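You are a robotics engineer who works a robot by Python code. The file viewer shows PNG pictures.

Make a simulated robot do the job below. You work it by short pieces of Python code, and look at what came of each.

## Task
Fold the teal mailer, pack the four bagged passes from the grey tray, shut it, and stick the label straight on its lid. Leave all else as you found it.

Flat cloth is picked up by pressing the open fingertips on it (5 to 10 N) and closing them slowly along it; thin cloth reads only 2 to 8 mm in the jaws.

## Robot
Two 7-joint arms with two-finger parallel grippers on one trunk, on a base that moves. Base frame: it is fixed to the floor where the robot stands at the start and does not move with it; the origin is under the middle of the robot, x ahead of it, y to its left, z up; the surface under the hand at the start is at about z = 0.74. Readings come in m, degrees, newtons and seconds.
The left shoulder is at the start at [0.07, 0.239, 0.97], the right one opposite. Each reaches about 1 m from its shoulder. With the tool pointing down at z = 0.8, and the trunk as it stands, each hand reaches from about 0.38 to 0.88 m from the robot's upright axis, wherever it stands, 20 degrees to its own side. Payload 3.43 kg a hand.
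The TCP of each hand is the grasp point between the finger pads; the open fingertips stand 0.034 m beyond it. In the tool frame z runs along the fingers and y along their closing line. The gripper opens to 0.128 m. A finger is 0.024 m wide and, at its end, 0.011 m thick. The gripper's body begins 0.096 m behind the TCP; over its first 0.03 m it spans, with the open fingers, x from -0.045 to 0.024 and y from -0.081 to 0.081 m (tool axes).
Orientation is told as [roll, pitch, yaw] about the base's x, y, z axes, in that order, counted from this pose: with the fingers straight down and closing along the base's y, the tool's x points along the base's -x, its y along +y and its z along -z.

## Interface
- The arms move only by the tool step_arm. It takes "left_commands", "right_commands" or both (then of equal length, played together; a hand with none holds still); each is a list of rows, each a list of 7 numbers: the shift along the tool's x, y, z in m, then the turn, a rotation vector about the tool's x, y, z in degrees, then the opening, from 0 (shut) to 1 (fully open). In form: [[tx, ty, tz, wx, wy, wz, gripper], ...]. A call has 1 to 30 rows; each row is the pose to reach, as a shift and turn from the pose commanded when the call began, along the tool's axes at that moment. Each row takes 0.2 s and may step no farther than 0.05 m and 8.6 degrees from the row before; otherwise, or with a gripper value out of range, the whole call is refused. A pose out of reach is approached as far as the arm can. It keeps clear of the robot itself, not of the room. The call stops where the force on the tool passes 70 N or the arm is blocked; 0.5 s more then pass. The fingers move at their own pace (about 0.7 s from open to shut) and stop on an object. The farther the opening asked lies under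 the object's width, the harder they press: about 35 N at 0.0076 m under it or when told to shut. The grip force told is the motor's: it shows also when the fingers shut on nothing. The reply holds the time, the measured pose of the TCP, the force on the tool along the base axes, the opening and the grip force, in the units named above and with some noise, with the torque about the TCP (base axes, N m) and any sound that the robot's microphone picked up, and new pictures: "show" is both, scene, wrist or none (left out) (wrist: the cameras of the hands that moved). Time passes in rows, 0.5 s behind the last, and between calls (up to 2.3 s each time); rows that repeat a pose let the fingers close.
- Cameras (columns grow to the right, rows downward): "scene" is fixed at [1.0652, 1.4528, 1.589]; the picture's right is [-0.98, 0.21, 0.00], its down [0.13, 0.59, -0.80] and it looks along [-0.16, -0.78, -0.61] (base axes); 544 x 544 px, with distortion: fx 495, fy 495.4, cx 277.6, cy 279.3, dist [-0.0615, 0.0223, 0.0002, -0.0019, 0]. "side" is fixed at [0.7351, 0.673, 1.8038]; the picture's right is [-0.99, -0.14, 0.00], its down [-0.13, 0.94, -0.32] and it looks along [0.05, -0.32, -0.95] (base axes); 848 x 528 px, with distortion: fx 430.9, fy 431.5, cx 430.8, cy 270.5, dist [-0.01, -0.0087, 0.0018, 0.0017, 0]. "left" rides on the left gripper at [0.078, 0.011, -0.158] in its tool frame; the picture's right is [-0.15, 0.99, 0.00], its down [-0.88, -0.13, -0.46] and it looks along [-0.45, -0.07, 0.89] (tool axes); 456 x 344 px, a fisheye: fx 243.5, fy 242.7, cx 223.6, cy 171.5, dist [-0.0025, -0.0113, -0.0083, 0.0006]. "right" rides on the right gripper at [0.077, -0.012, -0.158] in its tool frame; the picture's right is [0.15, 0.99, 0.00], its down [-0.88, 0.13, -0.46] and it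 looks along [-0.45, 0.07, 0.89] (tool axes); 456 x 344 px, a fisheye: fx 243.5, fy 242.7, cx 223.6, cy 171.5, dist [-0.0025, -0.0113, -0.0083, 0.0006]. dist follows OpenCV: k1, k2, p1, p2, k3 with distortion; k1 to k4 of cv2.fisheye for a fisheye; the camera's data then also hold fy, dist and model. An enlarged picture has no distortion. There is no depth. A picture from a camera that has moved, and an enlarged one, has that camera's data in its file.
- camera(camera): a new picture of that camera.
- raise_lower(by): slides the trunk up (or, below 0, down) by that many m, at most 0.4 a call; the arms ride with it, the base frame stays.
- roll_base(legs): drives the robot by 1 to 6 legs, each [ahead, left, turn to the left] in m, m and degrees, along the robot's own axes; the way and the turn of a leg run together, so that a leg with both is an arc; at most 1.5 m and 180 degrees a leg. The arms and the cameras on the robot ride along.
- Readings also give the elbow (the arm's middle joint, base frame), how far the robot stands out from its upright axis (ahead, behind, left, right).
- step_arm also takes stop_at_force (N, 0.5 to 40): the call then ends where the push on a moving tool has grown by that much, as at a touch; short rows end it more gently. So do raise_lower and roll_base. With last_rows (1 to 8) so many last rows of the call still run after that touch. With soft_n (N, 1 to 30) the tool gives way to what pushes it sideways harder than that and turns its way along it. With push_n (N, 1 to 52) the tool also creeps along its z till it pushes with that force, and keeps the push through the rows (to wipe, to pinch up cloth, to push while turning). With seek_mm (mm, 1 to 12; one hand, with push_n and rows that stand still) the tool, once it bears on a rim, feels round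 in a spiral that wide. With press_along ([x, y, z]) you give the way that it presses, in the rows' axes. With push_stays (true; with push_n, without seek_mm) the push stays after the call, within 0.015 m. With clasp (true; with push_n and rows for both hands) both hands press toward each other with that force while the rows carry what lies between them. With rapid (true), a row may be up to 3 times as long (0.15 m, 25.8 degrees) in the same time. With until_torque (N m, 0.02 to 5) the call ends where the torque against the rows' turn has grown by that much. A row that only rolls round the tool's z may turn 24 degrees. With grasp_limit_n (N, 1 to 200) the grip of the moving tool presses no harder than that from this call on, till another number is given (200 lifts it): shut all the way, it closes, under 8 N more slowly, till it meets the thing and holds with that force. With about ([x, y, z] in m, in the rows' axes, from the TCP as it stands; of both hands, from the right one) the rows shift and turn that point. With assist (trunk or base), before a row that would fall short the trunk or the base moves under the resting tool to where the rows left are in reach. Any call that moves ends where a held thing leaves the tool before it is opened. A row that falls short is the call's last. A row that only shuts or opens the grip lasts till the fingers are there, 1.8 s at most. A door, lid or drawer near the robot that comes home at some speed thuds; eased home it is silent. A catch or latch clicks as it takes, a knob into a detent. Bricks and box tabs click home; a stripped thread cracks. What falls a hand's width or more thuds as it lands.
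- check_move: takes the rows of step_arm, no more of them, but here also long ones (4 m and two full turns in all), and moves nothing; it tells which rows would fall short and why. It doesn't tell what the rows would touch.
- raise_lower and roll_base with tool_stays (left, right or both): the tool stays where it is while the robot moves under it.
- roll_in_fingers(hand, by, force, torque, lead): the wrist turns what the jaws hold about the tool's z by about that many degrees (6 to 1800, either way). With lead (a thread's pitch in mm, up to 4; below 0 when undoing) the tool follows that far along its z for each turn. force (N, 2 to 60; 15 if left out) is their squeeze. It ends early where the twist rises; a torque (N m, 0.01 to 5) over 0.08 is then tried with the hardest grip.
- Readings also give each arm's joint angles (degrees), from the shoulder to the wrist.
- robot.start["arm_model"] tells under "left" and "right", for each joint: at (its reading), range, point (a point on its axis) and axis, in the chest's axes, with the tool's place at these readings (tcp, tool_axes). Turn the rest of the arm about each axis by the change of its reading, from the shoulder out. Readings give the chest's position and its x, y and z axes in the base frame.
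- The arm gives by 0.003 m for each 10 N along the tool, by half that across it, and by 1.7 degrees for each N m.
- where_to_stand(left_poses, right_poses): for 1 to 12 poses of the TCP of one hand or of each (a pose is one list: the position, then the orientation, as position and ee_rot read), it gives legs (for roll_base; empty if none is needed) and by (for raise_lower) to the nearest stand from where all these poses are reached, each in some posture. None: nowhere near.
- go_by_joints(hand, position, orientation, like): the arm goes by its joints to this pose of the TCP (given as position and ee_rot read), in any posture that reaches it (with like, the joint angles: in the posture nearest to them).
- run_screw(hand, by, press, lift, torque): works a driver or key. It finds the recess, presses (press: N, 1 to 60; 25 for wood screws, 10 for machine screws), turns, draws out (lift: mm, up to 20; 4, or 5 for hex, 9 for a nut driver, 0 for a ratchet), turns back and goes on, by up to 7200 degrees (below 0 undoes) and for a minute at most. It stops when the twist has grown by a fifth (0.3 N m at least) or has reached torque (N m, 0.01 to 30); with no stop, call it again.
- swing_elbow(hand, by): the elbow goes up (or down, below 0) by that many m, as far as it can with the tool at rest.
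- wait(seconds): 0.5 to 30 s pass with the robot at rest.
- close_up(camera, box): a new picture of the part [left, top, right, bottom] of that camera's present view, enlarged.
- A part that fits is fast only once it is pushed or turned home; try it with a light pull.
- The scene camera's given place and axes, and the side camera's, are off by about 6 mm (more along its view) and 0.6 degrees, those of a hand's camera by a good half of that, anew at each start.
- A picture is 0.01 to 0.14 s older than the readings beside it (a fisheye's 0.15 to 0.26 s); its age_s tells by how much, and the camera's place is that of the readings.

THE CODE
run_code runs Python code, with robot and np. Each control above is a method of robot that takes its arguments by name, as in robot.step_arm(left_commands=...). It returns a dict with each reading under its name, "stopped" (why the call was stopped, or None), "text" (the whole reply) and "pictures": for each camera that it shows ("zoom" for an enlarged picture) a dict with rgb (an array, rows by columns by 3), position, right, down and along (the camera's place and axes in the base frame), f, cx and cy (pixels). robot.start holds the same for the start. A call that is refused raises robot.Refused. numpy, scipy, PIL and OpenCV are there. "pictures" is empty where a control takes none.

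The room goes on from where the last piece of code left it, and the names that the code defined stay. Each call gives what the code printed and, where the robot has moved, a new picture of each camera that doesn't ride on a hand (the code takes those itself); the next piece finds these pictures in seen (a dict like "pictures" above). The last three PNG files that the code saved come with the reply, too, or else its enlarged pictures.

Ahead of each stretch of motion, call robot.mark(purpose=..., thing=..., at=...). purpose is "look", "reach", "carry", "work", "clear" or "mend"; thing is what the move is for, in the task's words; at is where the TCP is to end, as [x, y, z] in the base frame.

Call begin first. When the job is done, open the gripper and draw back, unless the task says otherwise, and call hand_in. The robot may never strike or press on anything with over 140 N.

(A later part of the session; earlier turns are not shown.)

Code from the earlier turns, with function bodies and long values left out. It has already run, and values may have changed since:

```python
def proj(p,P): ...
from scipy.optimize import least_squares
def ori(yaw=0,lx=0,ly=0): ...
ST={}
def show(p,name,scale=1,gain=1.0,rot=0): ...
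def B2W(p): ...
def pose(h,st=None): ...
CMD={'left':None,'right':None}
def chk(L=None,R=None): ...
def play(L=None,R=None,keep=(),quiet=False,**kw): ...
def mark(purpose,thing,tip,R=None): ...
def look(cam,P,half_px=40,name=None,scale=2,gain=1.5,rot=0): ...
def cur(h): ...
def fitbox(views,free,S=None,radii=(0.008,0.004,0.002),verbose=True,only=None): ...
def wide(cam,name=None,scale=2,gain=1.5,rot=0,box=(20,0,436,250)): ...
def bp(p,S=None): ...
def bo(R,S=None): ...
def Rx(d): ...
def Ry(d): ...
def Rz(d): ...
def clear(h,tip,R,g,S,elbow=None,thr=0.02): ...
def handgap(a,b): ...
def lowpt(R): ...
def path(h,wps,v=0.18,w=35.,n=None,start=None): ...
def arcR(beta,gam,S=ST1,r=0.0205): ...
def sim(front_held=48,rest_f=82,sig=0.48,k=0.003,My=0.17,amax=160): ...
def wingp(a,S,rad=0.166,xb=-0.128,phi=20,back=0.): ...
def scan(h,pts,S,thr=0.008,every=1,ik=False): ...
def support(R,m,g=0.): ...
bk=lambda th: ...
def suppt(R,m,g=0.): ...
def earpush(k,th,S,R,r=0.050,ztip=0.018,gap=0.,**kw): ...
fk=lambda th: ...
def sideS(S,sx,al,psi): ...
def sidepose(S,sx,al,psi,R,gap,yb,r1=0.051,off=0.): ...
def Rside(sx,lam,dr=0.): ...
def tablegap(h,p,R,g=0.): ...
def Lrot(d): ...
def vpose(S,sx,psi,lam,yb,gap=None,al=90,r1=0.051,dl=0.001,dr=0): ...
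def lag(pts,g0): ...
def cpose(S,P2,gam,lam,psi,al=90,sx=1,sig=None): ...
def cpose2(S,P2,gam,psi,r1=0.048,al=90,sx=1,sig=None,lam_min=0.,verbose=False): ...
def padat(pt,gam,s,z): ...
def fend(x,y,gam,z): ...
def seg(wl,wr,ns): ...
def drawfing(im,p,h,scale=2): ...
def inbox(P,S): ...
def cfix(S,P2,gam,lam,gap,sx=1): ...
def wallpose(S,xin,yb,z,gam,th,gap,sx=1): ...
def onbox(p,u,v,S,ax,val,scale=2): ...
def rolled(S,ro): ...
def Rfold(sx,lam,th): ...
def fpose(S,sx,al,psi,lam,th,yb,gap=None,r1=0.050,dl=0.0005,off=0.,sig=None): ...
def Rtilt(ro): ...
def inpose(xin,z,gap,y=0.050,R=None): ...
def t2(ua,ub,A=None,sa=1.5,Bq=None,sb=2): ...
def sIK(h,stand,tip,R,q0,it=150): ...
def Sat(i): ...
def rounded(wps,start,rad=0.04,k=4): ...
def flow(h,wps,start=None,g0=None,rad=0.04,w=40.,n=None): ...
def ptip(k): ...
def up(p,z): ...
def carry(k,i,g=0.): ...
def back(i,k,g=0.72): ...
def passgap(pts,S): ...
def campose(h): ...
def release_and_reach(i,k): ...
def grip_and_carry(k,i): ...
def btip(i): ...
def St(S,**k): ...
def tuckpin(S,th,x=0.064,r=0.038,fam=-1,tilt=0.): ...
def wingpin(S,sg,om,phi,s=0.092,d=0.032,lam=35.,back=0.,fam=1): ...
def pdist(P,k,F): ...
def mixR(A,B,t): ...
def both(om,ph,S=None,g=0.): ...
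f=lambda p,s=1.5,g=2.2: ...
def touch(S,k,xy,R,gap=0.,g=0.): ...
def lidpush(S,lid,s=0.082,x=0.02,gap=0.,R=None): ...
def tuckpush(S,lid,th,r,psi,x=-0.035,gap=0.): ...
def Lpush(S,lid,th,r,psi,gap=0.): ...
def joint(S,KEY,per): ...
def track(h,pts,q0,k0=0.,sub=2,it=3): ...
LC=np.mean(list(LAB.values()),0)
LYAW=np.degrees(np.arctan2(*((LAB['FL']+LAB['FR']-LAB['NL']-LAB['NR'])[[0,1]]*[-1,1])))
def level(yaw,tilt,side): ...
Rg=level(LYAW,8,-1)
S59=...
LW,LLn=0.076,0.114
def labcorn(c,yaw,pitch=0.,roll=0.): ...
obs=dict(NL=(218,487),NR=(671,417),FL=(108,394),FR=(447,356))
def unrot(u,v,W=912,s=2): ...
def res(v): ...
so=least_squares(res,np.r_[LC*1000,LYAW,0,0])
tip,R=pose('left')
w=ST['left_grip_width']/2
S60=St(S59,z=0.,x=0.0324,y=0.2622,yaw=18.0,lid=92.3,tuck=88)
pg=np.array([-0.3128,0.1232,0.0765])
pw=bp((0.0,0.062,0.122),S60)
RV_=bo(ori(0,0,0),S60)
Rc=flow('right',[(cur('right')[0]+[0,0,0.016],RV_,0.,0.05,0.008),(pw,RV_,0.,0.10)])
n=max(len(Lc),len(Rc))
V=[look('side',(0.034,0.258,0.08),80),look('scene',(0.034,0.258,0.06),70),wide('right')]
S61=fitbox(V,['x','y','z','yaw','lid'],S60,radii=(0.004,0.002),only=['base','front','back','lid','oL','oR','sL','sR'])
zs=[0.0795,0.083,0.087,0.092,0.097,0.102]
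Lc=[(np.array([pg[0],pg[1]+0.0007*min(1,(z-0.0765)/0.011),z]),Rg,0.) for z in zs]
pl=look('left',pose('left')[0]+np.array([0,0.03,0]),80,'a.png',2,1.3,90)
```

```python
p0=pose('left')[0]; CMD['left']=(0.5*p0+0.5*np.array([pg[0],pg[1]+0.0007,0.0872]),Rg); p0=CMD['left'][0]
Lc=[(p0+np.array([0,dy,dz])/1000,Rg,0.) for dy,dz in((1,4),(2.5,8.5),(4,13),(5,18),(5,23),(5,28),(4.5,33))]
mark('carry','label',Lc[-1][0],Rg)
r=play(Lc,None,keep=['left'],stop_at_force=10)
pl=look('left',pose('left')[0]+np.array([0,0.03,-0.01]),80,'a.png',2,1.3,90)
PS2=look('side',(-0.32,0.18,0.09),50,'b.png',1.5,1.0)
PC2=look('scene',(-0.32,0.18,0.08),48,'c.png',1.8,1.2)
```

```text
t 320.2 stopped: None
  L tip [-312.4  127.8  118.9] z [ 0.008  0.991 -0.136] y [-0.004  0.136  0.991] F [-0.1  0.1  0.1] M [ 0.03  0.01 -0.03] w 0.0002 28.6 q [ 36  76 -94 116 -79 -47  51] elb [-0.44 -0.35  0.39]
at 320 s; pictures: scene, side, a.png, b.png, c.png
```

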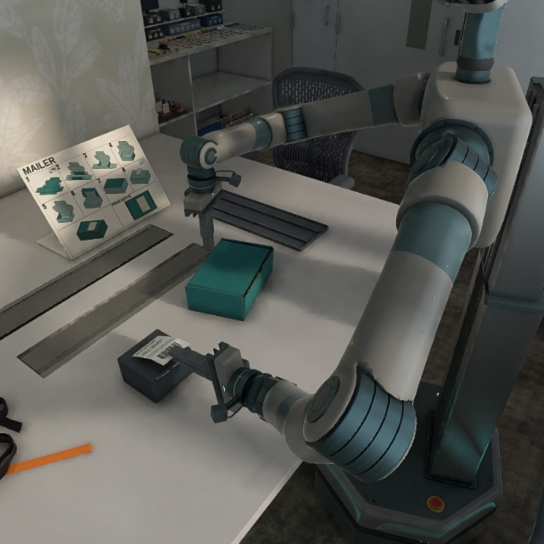

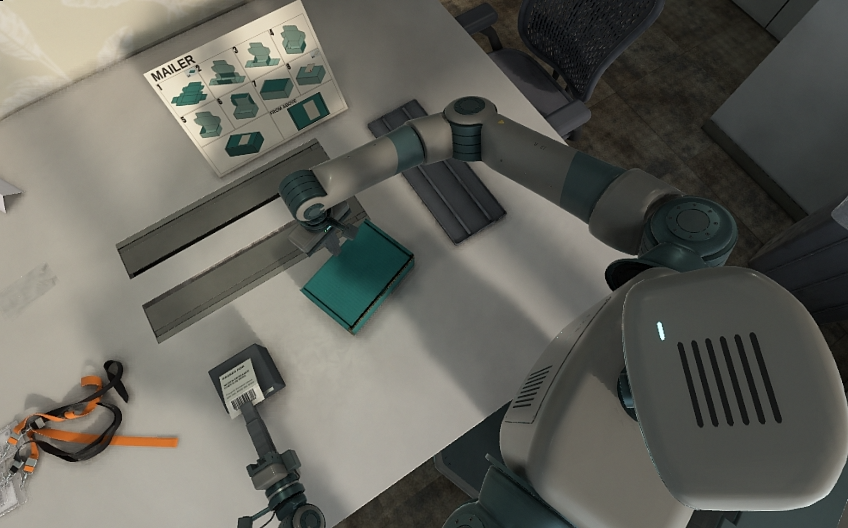

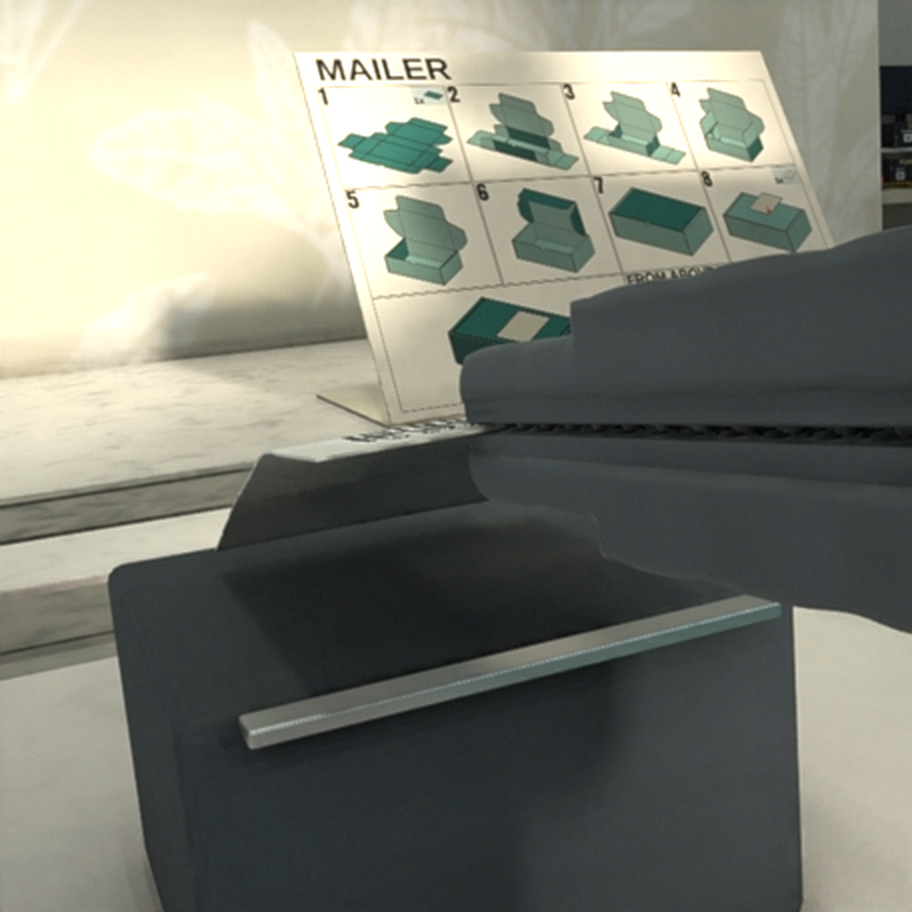

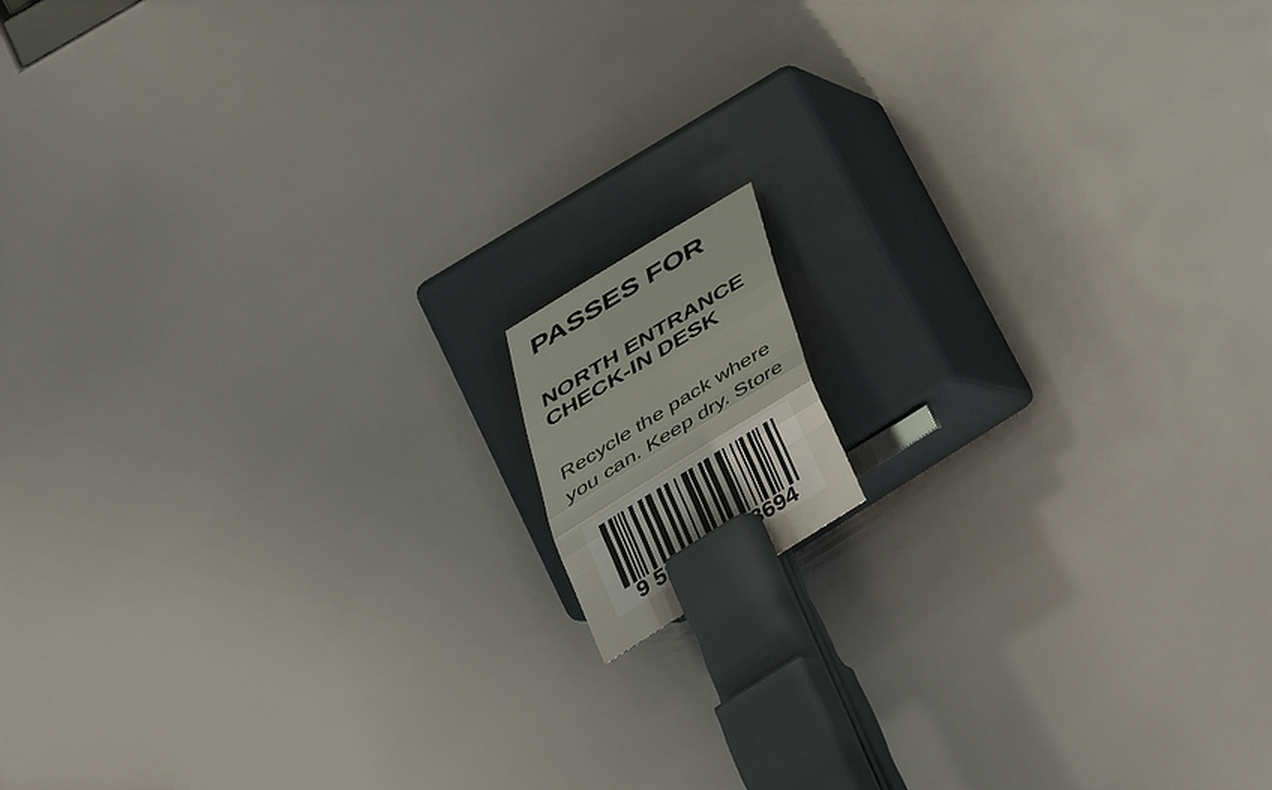

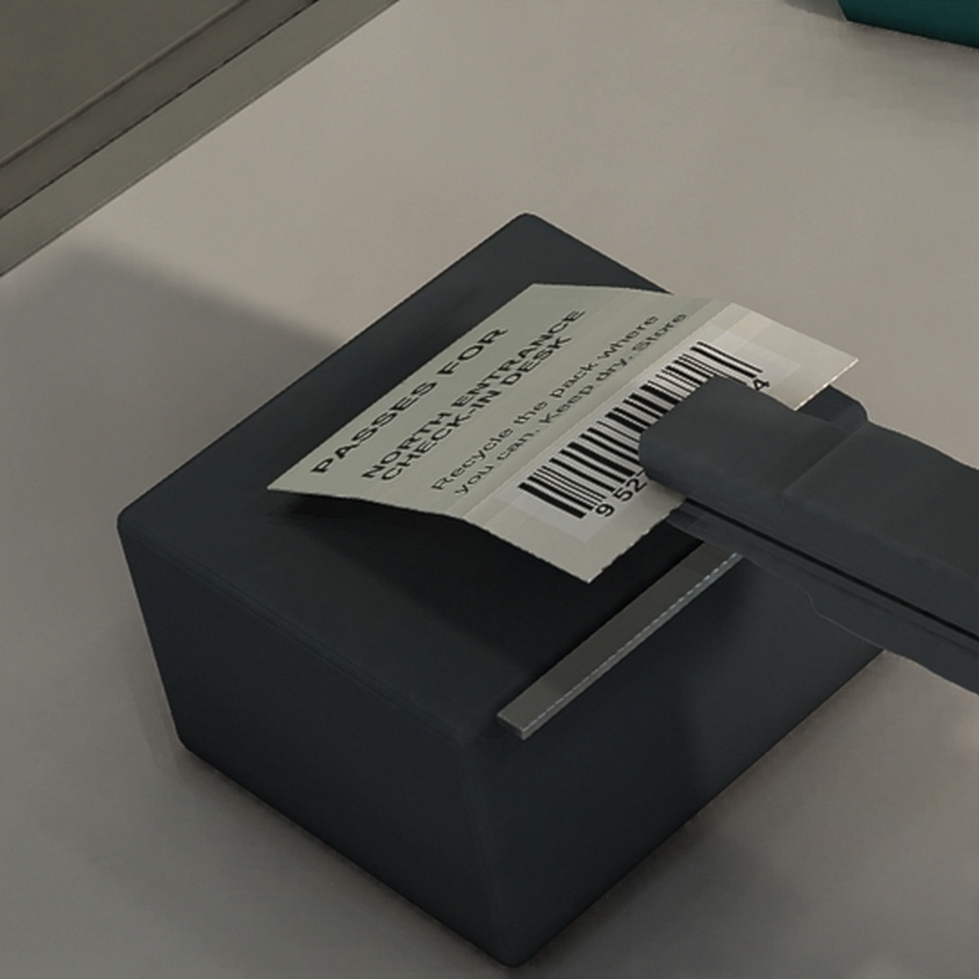

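```python
cs=dict(FL=((506,331),(267,488)),FR=((751,182),(532,284)),JL=((555,540),(466,520)),JR=((810,379),(732,303)),NL=((607,662),(589,582)),NR=((866,500),(859,359)))
tip,R=pose('left'); LB={}
for k,(a,b) in cs.items():
    X,e=t2(a,b,PS2,1.5,PC2,1.8); LB[k]=X/1000; print(k,X,e,'tool',((X/1000-tip)@R*1000).round(1))
for a,b in(('N','J'),('J','F')):
    d=(LB[b+'L']+LB[b+'R']-LB[a+'L']-LB[a+'R'])/2; print(a,b,np.linalg.norm(d)*1000,np.degrees(np.arcsin(d[2]/np.linalg.norm(d))),np.degrees(np.arctan2(-d[0],d[1])))
for k in 'FJN':
    d=LB[k+'R']-LB[k+'L']; print(k,np.degrees(np.arctan2(d[1],d[0])),np.degrees(np.arctan2(d[2],d[0])))
for k in LB:
    uv=(proj(pl,B2W(LB[k]))+.5)*2-.5; print(k,(uv[1].round(),(911-uv[0]).round()))
pr=look('right',(-0.31,0.17,0.1),45,'a.png',2,1.3,180)
```

```text
FL [-348.   219.8   81.6] [0.2 0.2] tool [ 36.5 -24.3  95.9]
FR [-272.3  219.4   82. ] [0.3 0.3] tool [-39.2 -24.3  96.1]
JL [-348.3  151.3  114. ] [0.2 0.2] tool [36.1 -1.5 23.7]
JR [-272.9  151.4  114.8] [0. 0.] tool [-39.3  -1.   24.2]
NL [-348.4  114.6  118.8] [0.1 0.1] tool [ 35.9  -1.7 -13.3]
NR [-273.   113.6  120. ] [0.1 0.1] tool [-39.5  -1.  -13.9]
N J 37.584205459208555 -7.644986049273185 -0.15381380368421144
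J F 75.63745765161599 -25.531254103982246 -0.37776889622899457
F -0.30274898955649954 0.30274898955649954
J 0.07598905294342967 0.6078899698387303
N -0.7598464256105081 0.911792192242418
FL (np.float64(238.0), np.float64(548.0))
FR (np.float64(551.0), np.float64(490.0))
JL (np.float64(297.0), np.float64(456.0))
JR (np.float64(684.0), np.float64(393.0))
NL (np.float64(357.0), np.float64(466.0))
NR (np.float64(799.0), np.float64(390.0))
at 320 s; pictures: a.png
```

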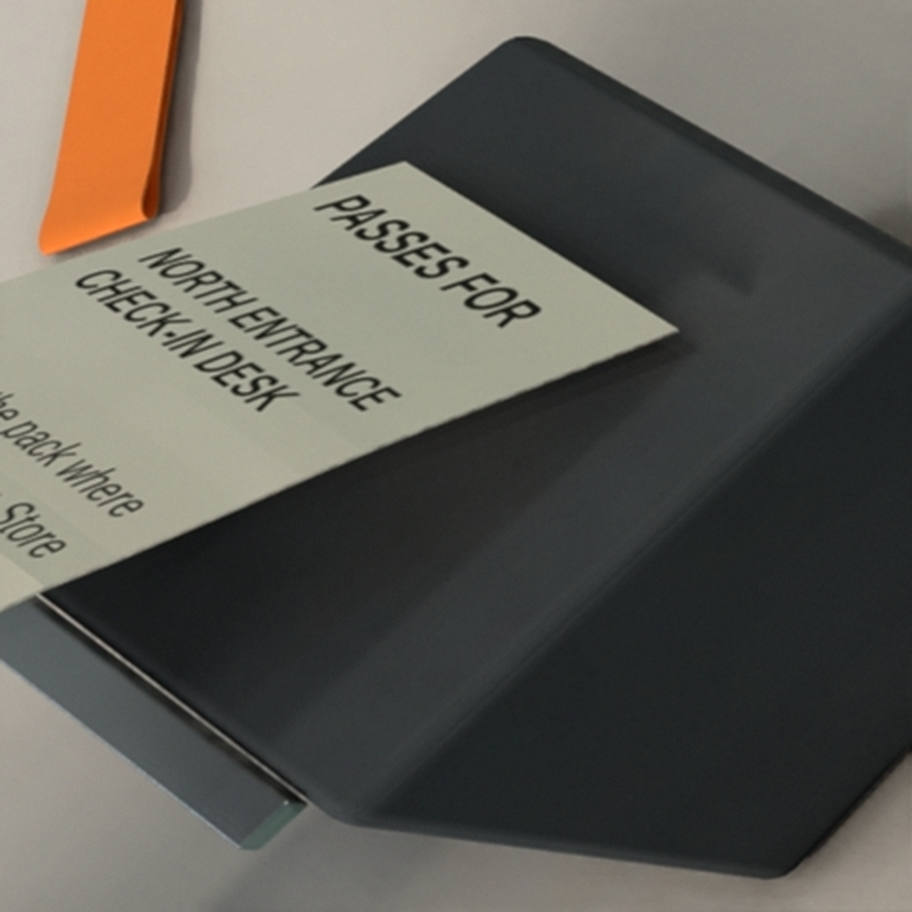

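```python
S62=St(S61,z=0.,x=0.0318,y=0.2620,yaw=18.0,lid=92.6,tuck=88)
pl0,Rl0=cur('left'); Rp_=level(S62['yaw']-0.15,8,-1); pp=bp((0,-0.0340,0.127),S62)
w=[(pl0+[0.035,0.004,0.013],mixR(Rl0,Rp_,0.08),0.,0.09,0.02),(bp((-0.035,-0.034,0.132),S62),Rp_,0.,0.16,0.015),(pp,Rp_,0.,0.07)]
Lc=flow('left',w); print(len(Lc))
later=[(bp((0,-0.0385,0.099),S62),Rp_,0.),(bp((0,-0.095,0.104),S62),Rp_,0.),(bp((0,-0.09,0.068),S62),Rp_,0.)]
for k0 in(0.03,0.07):
    o=track('left',Lc+later,ST['left_joint angles'],k0); print(k0,[(x[0].tolist(),x[1].round(2).tolist()) for x in o[2:-3:4]+o[-4:]])
print([clear('left',*x,S62,None,0.025) for x in Lc+later],[handgap(x,(*cur('right'),0.)) for x in Lc[-4:]+later])
r=chk(Lc+later)
```

```text
15
0.03 [([34, 71, -92, 124, -66, -52, 34], [-0.43, -0.33, 0.37]), ([31, 53, -90, 130, -54, -71, 10], [-0.38, -0.25, 0.26]), ([27, 31, -87, 126, -53, -87, -6], [-0.27, -0.18, 0.17]), ([24, 19, -85, 119, -55, -89, -11], [-0.19, -0.16, 0.13]), ([24, 19, -85, 119, -55, -89, -11], [-0.19, -0.16, 0.13]), ([22, 19, -85, 115, -58, -87, -8], [-0.18, -0.17, 0.12]), ([17, 19, -88, 120, -64, -91, -10], [-0.17, -0.2, 0.11]), ([16, 20, -87, 114, -65, -87, -5], [-0.17, -0.21, 0.11])]
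0.07 [([33, 71, -91, 124, -66, -52, 34], [-0.43, -0.33, 0.37]), ([29, 53, -87, 130, -54, -70, 8], [-0.38, -0.26, 0.26]), ([23, 31, -83, 126, -54, -83, -8], [-0.26, -0.2, 0.16]), ([19, 18, -78, 119, -58, -84, -15], [-0.17, -0.18, 0.11]), ([19, 18, -78, 119, -58, -84, -15], [-0.17, -0.18, 0.11]), ([16, 18, -78, 115, -60, -81, -11], [-0.17, -0.2, 0.11]), ([11, 19, -80, 120, -66, -84, -14], [-0.15, -0.24, 0.1]), ([9, 19, -80, 114, -68, -80, -8], [-0.15, -0.25, 0.1])]
[[], [], [], [], [], [], [], [], [], [], [], [], [], [], [], ['finger-front 8', 'finger-lid 11', 'finger-tuck 11'], ['finger-front 20'], ['finger-front 7', 'finger-lid 15', 'finger-tuck 15']] [84, 83, 83, 82, 88, 144, 145]
check: every row is in reach
at 320 s; pictures: scene, side
```

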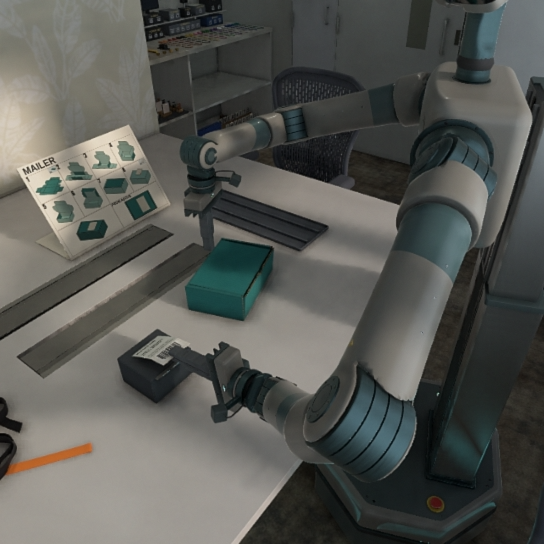

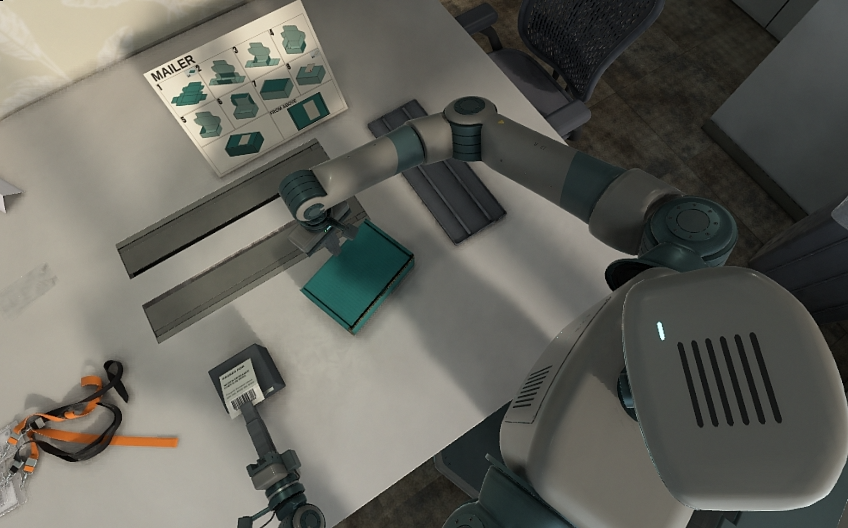

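```python
pp=bp((0,-0.0340,0.129),S62)
w=[(pl0+[0.035,0.004,0.016],mixR(Rl0,Rp_,0.08),0.,0.09,0.02),(bp((-0.035,-0.034,0.135),S62),Rp_,0.,0.16,0.015),(pp,Rp_,0.,0.07)]
Lc=flow('left',w)
mark('carry','label',bp((0,-0.0385,0.099),S62),Rp_)
r=play(Lc,None,keep=['left'])
PS3=look('side',(0.032,0.262,0.09),62,'a.png',1.5,1.2)
PC3=look('scene',(0.032,0.262,0.08),58,'b.png',1.8,1.3)
PR3=look('right',bp((0,0.0,0.085),S62),105,'c.png',3,1.2,180)
print(inbox(pose('left')[0],S62),inbox(pose('right')[0],S62))
```

```text
t 324.1 stopped: None
  L tip [ 42.8 228.1 128.8] z [-0.299  0.944 -0.137] y [-0.046  0.129  0.99 ] F [-1.2 -0.3  0.1] M [-0.01 -0.01  0.01] w 0.0003 28.7 q [ 30  19 -91 120 -54 -95  -8] elb [-0.2  -0.12  0.14]
[  0.  -35.6 128.8] [  2.5  63.2 120.1]
at 324 s; pictures: scene, side, a.png, b.png, c.png
```

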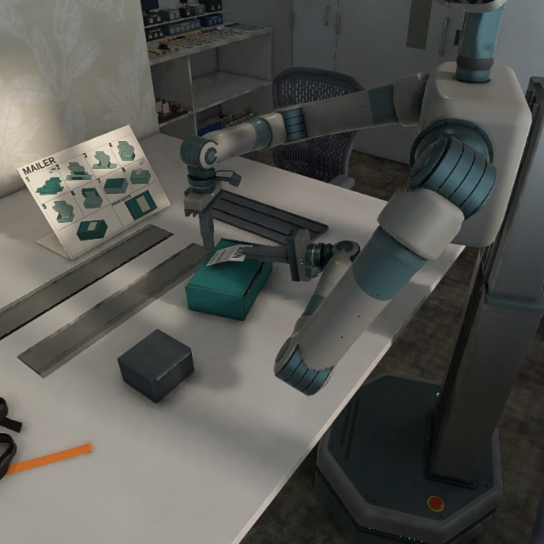

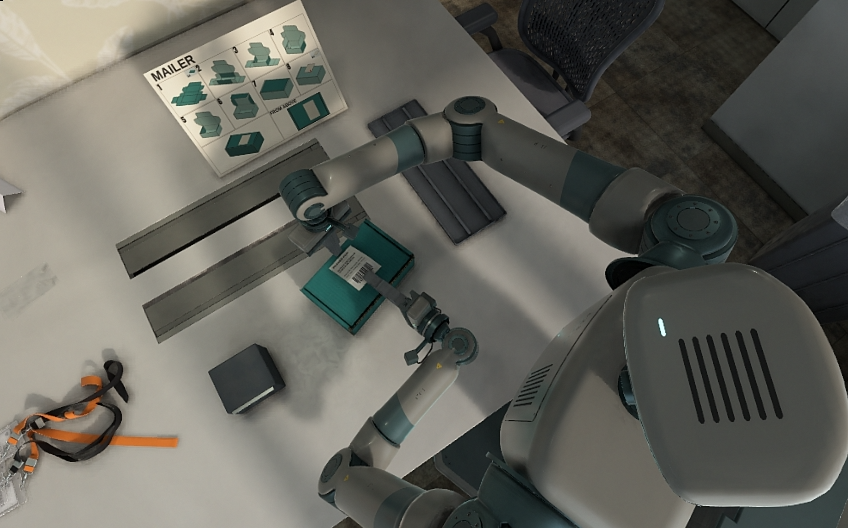

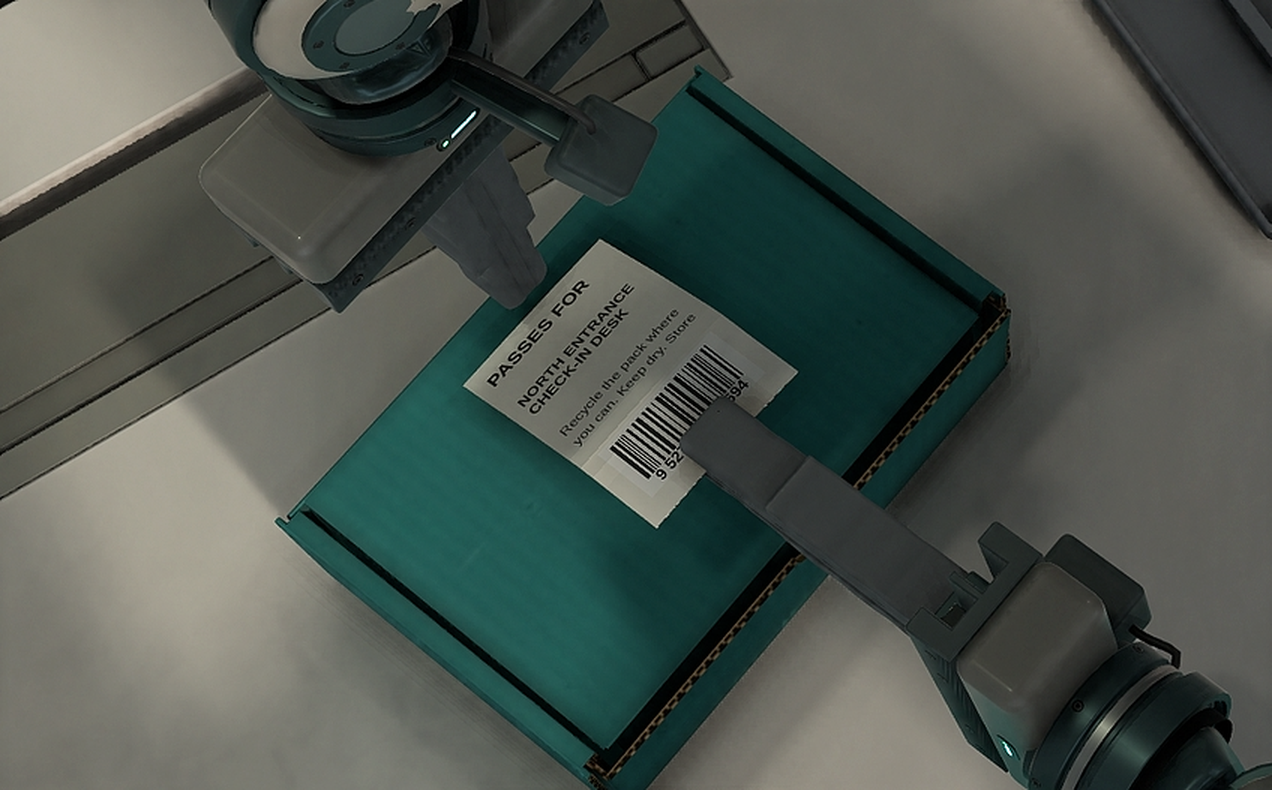

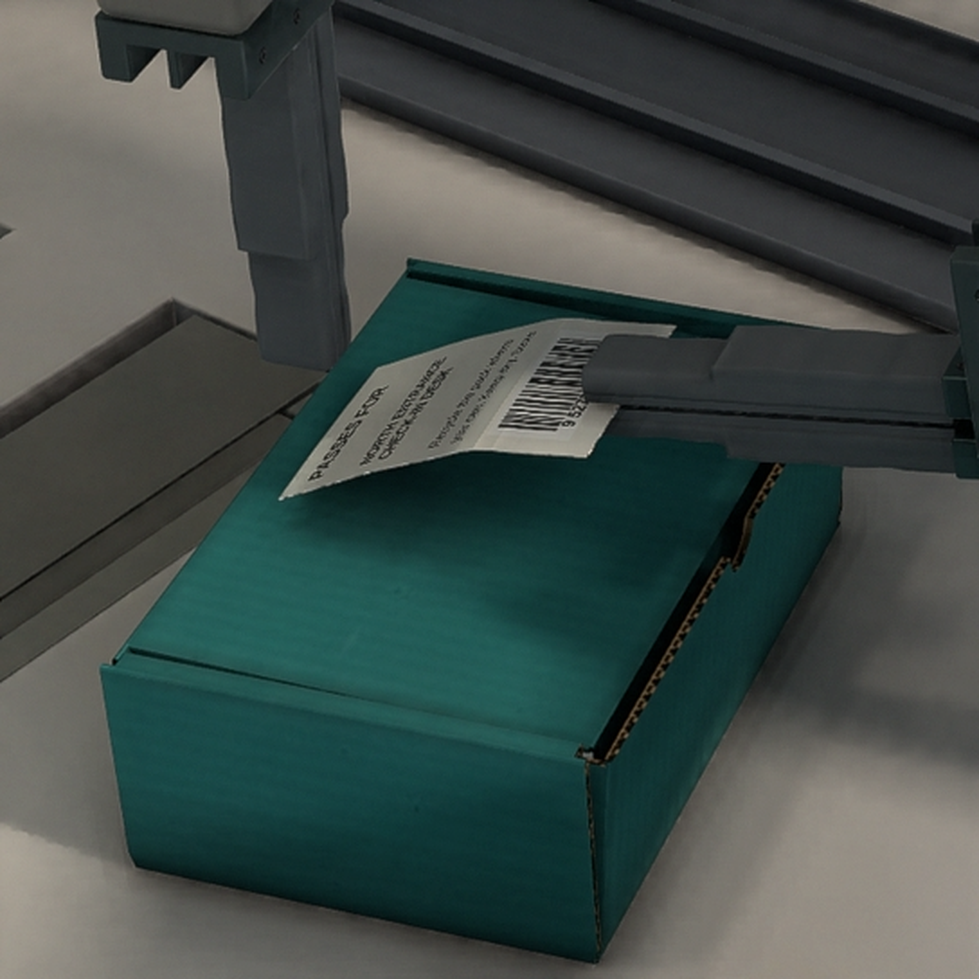

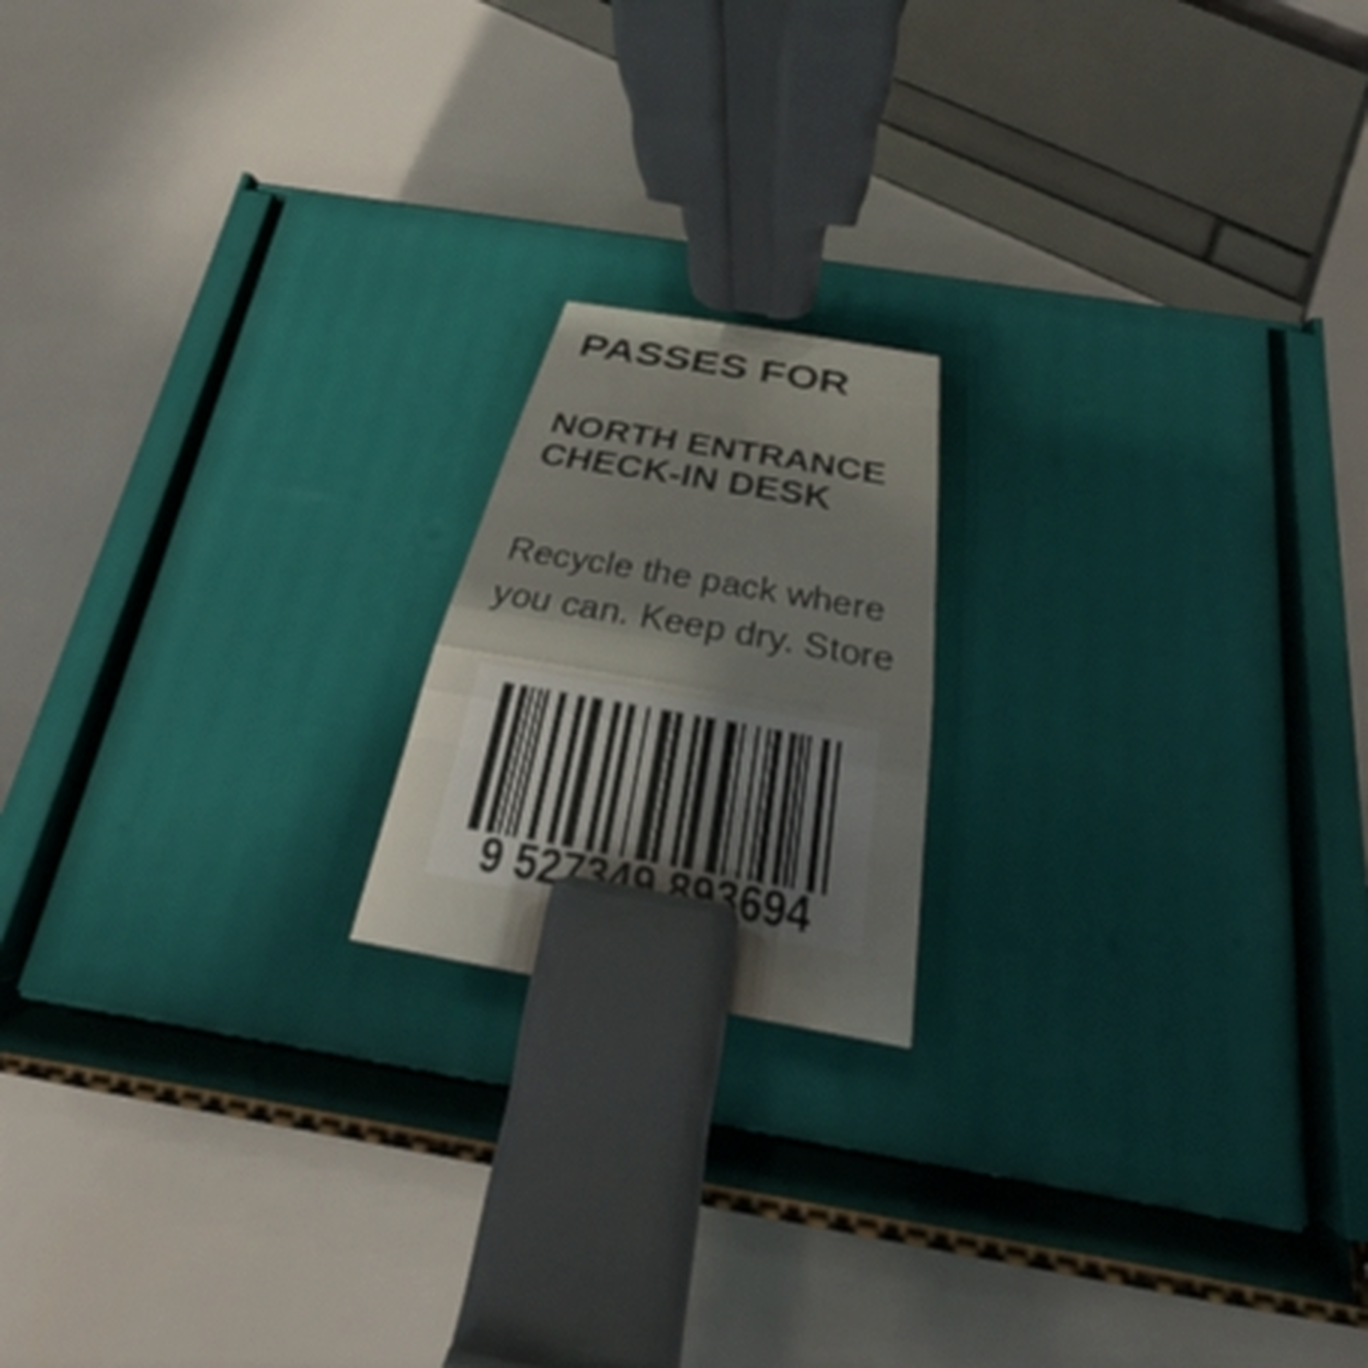

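```python
cs=dict(FL=((464,387),(279,499)),FR=((599,239),(375,367)),NL=((657,527),(588,458)),NR=((798,372),(677,325)),lidBL=((308,509),(131,647)))
HZ={}
for k,(a,b) in cs.items():
    X,e=t2(a,b,PS3,1.5,PC3,1.8); HZ[k]=X[2]/1000; print(k,inbox(X/1000,S62),e)
def rc(u,v,z): return onbox(PR3,1367-u,1367-v,S62,2,z,3)
lid=dict(BL=rc(284,197,.0812),BR=rc(1268,329,.0812),FL=rc(19,995,.075),FR=rc(1303,1231,.075))
lab=dict(FL=rc(566,302,.092),FR=rc(939,355,.092),NL=rc(350,940,.1305),NR=rc(910,1048,.1305))
print(lid); print(lab)
ang=lambda a,b:round(float(np.degrees(np.arctan2((b-a)[1],(b-a)[0]))),2)
print('lid yaw',ang(lid['BL'],lid['BR']),ang(lid['FL'],lid['FR']),ang(lid['FL'],lid['BL'])-90,ang(lid['FR'],lid['BR'])-90,'centre',np.mean(list(lid.values()),0))
print('lab yaw',ang(lab['FL'],lab['FR']),ang(lab['NL'],lab['NR']),ang(lab['NL'],lab['FL'])-90,ang(lab['NR'],lab['FR'])-90,'far mid',(lab['FL']+lab['FR'])/2,'near mid',(lab['NL']+lab['NR'])/2)
sc_=lambda u,v,z:onbox(PS3,u,v,S62,2,z,1.5)
lid=dict(BL=sc_(308,509,.0812),BR=sc_(690,89,.0812),FL=sc_(607,749,.075),FR=sc_(979,314,.075)); print(lid)
print('lid yaw',ang(lid['BL'],lid['BR']),ang(lid['FL'],lid['FR']),ang(lid['FL'],lid['BL'])-90,ang(lid['FR'],lid['BR'])-90,'centre',np.mean(list(lid.values()),0))
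```

```text
FL [-36.8  55.5  90.9] [0.4 0.4]
FR [38.9 55.5 91.8] [0.4 0.4]
NL [-37.  -49.3 128.7] [0.1 0.1]
NR [ 37.7 -50.5 129.5] [0.1 0.1]
lidBL [-107.    72.9   80.4] [0.8 0.8]
{'BL': array([-106.8,   74. ,   81.2]), 'BR': array([108.4,  75.3,  81.2]), 'FL': array([-106.2,  -74.2,   75. ]), 'FR': array([108.9, -73.4,  75. ])}
{'FL': array([-37.2,  55.8,  92. ]), 'FR': array([38.8, 55.9, 92. ]), 'NL': array([-38.3, -49.3, 130.5]), 'NR': array([ 37.3, -49.9, 130.5])}
lid yaw 0.35 0.21 0.23000000000000398 0.18999999999999773 centre [ 1.075  0.425 78.1  ]
lab yaw 0.08 -0.45 -0.5999999999999943 -0.8100000000000023 far mid [ 0.8  55.85 92.  ] near mid [ -0.5 -49.6 130.5]
{'BL': array([-106.8,   71.7,   81.2]), 'BR': array([110.3,  74. ,  81.2]), 'FL': array([-104.8,  -73.8,   75. ]), 'FR': array([109.7, -72.5,  75. ])}
lid yaw 0.61 0.35 0.7900000000000063 -0.23000000000000398 centre [ 2.1  -0.15 78.1 ]
at 324 s; pictures: none, as the robot has not moved
```

```python
Rp2=level(S62['yaw']+0.35,8,-1)
Lc=[(bp(np.array(v)/1000,S62),Rp2,0.) for v in((0.8,-33,126),(1.1,-32.5,122),(1.1,-32.5,119),(1.1,-33,116),(1.1,-34.3,112),(1.1,-35.5,107.5),(1.1,-36.6,103),(1.1,-37.4,99.5),(1.1,-37.9,97))]
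pr0,Rr0=cur('right'); pe=bp((0.0,0.0395,0.094),S62)
Rc=[(pr0*(1-t)+pe*t,Rr0,0.) for t in(0,0,.05,.15,.32,.52,.72,.9,1.)]
r=play(Lc,Rc,keep=['left','right'])
PC3=look('scene',(0.032,0.262,0.08),45,'b.png',1.8,1.3)
PL3=look('left',bp((0,0.01,0.085),S62),60,'a.png',2,1.2,90)
PR3=look('right',bp((0,0.0,0.085),S62),118,'c.png',2.5,1.2,180)
print(inbox(pose('left')[0],S62),inbox(pose('right')[0],S62))
```

```text
t 326.4 stopped: None
  L tip [ 44.7 225.   96.8] z [-0.305  0.942 -0.141] y [-0.047  0.133  0.99 ] F [ 0.2  0.4 -0.5] M [ 0.02 -0.01  0.02] w 0.0003 28.6 q [ 28  18 -92 115 -55 -94  -4] elb [-0.19 -0.13  0.14]
  R tip [ 21.1 301.3  92.6] z [-0.003  0.003 -1.   ] y [-0.949 -0.314  0.002] F [-0.   0.6 -0.2] M [-0.01 -0.01  0.  ] w 0.0001 22.9 q [ 67  15 -78  90  68 -95  74] elb [0.36 0.28 0.35]
[  0.8 -39.2  96.8] [ 2.  40.6 92.6]
at 326 s; pictures: scene, side, b.png, a.png, c.png
```

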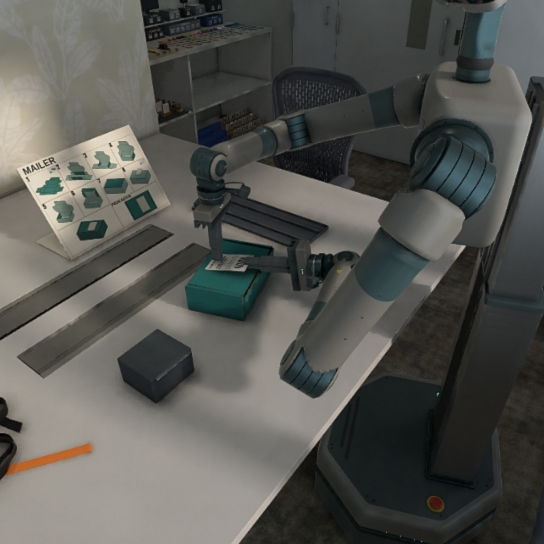

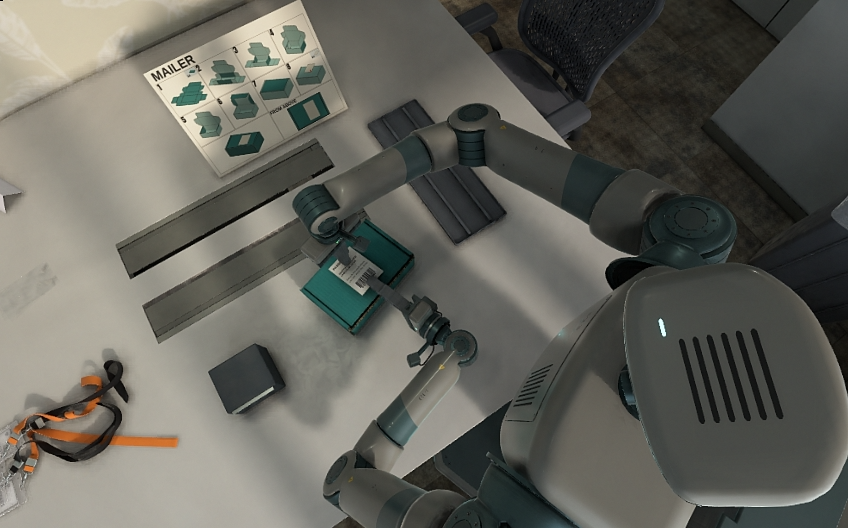

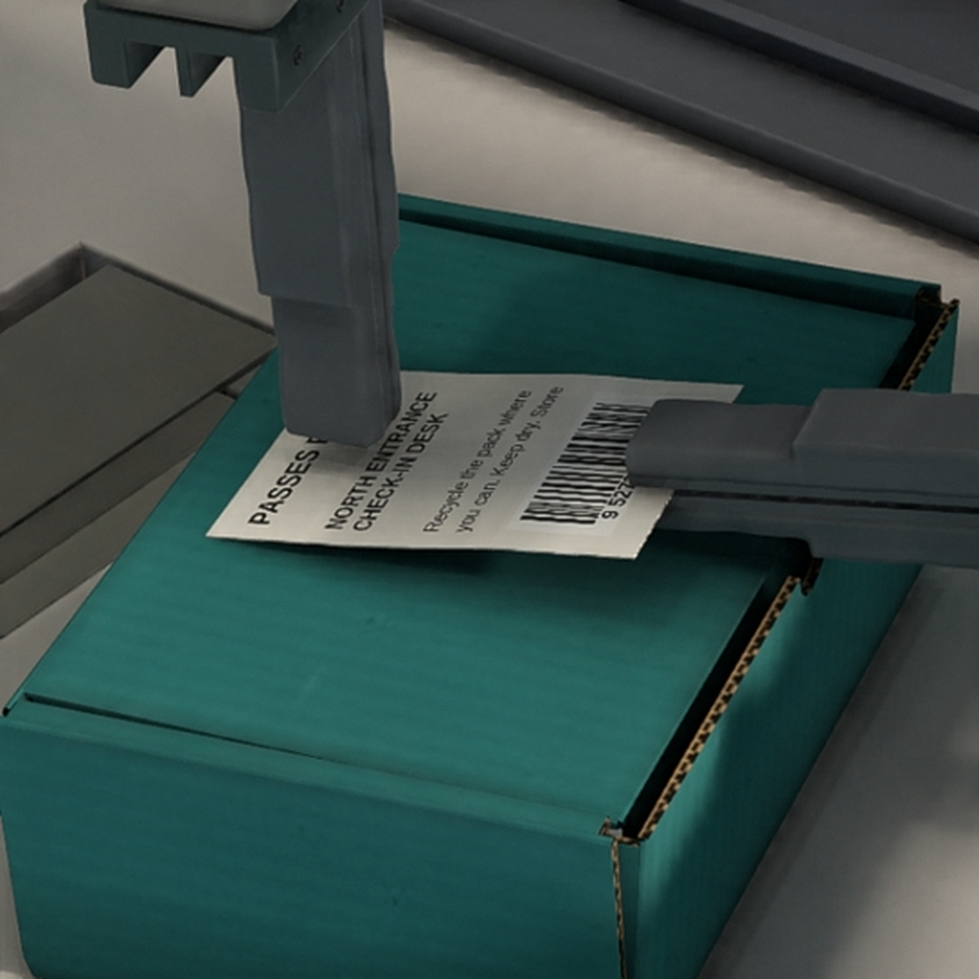

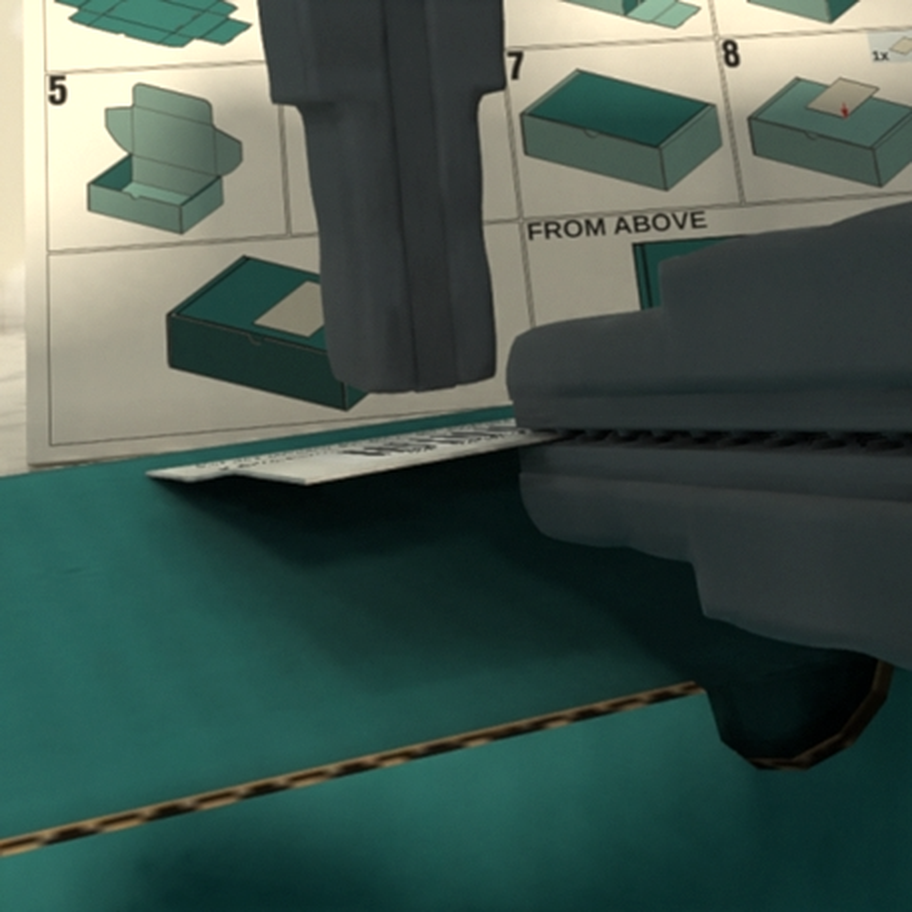

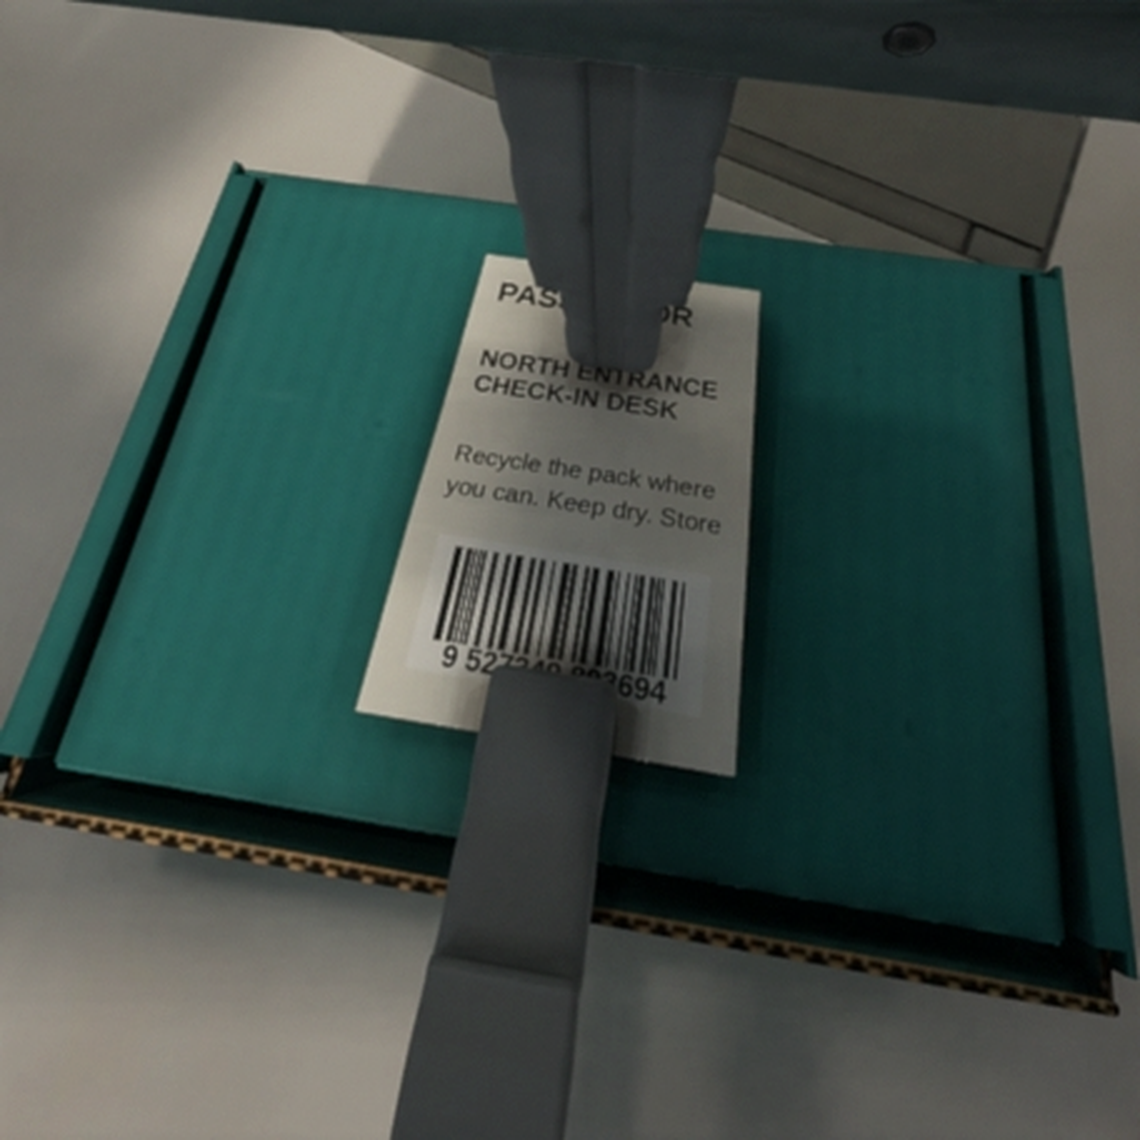

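```python
def rc(u,v,z): return onbox(PR3,1139-u,1139-v,S62,2,z,2.5)
lid=dict(BL=rc(266,180,.0812),BR=rc(1020,274,.0812),FL=rc(56,767,.075),FR=rc(1060,944,.075))
lab=dict(FL=rc(486,254,.081),FR=rc(761,291,.081),NL=rc(356,711,.099),NR=rc(735,776,.099))
print(lid); print(lab)
print('lid yaw',ang(lid['BL'],lid['BR']),ang(lid['FL'],lid['FR']),ang(lid['FL'],lid['BL'])-90,ang(lid['FR'],lid['BR'])-90,'centre',np.mean(list(lid.values()),0))
print('lab yaw',ang(lab['FL'],lab['FR']),ang(lab['NL'],lab['NR']),ang(lab['NL'],lab['FL'])-90,ang(lab['NR'],lab['FR'])-90,'far mid',(lab['FL']+lab['FR'])/2,'near mid',(lab['NL']+lab['NR'])/2)
```

```text
{'BL': array([-104.6,   74.1,   81.2]), 'BR': array([108.9,  76. ,  81.2]), 'FL': array([-104.2,  -72.9,   75. ]), 'FR': array([109.3, -72. ,  75. ])}
{'FL': array([-36.8,  60.3,  81. ]), 'FR': array([39.1, 60.5, 81. ]), 'NL': array([-36.8, -51.3,  99. ]), 'NR': array([ 38.7, -51.2,  99. ])}
lid yaw 0.51 0.24 0.1599999999999966 0.15000000000000568 centre [ 2.35  1.3  78.1 ]
lab yaw 0.15 0.08 0.0 -0.20999999999999375 far mid [ 1.15 60.4  81.  ] near mid [  0.95 -51.25  99.  ]
at 326 s; pictures: none, as the robot has not moved
```

```python
pr0,Rr0=cur('right'); pl0,Rl0=cur('left'); eyb=bo(np.eye(3),S62)[:,1]; exb=bo(np.eye(3),S62)[:,0]
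zs=[0.0905,0.087,0.0842,0.082,0.0805,0.0805,0.0805]
Rc=[(up(pr0,z),Rr0,0.) for z in zs]; Lc=[(pl0+eyb*0.0011*min(1,i/3),Rl0,0.) for i in range(len(zs))]
mark('work','label',Rc[-1][0],Rr0)
r=play(Lc,Rc,keep=['left','right'])
PC3=look('scene',(0.032,0.262,0.08),45,'b.png',1.8,1.3)
PL3=look('left',bp((0,0.01,0.085),S62),60,'a.png',2,1.2,90)
print(inbox(pose('left')[0],S62),inbox(pose('right')[0],S62))
```

```text
t 327.9 stopped: None
  L tip [ 43.2 227.   96.9] z [-0.306  0.942 -0.141] y [-0.045  0.133  0.99 ] F [-0.1  1.1 -0.1] M [-0.02  0.07 -0.01] w 0.0003 28.6 q [ 28  18 -92 115 -55 -94  -4] elb [-0.19 -0.13  0.14]
  R tip [ 20.8 300.7  81.5] z [-0.002  0.005 -1.   ] y [-0.949 -0.314  0.   ] F [ 0.7 -0.8  4. ] M [0.01 0.01 0.  ] w 0.0001 21.9 q [ 66  14 -79  89  67 -94  73] elb [0.36 0.28 0.34]
[ -0.  -36.8  96.9] [ 1.5 40.2 81.5]
at 328 s; pictures: scene, side, b.png, a.png
```

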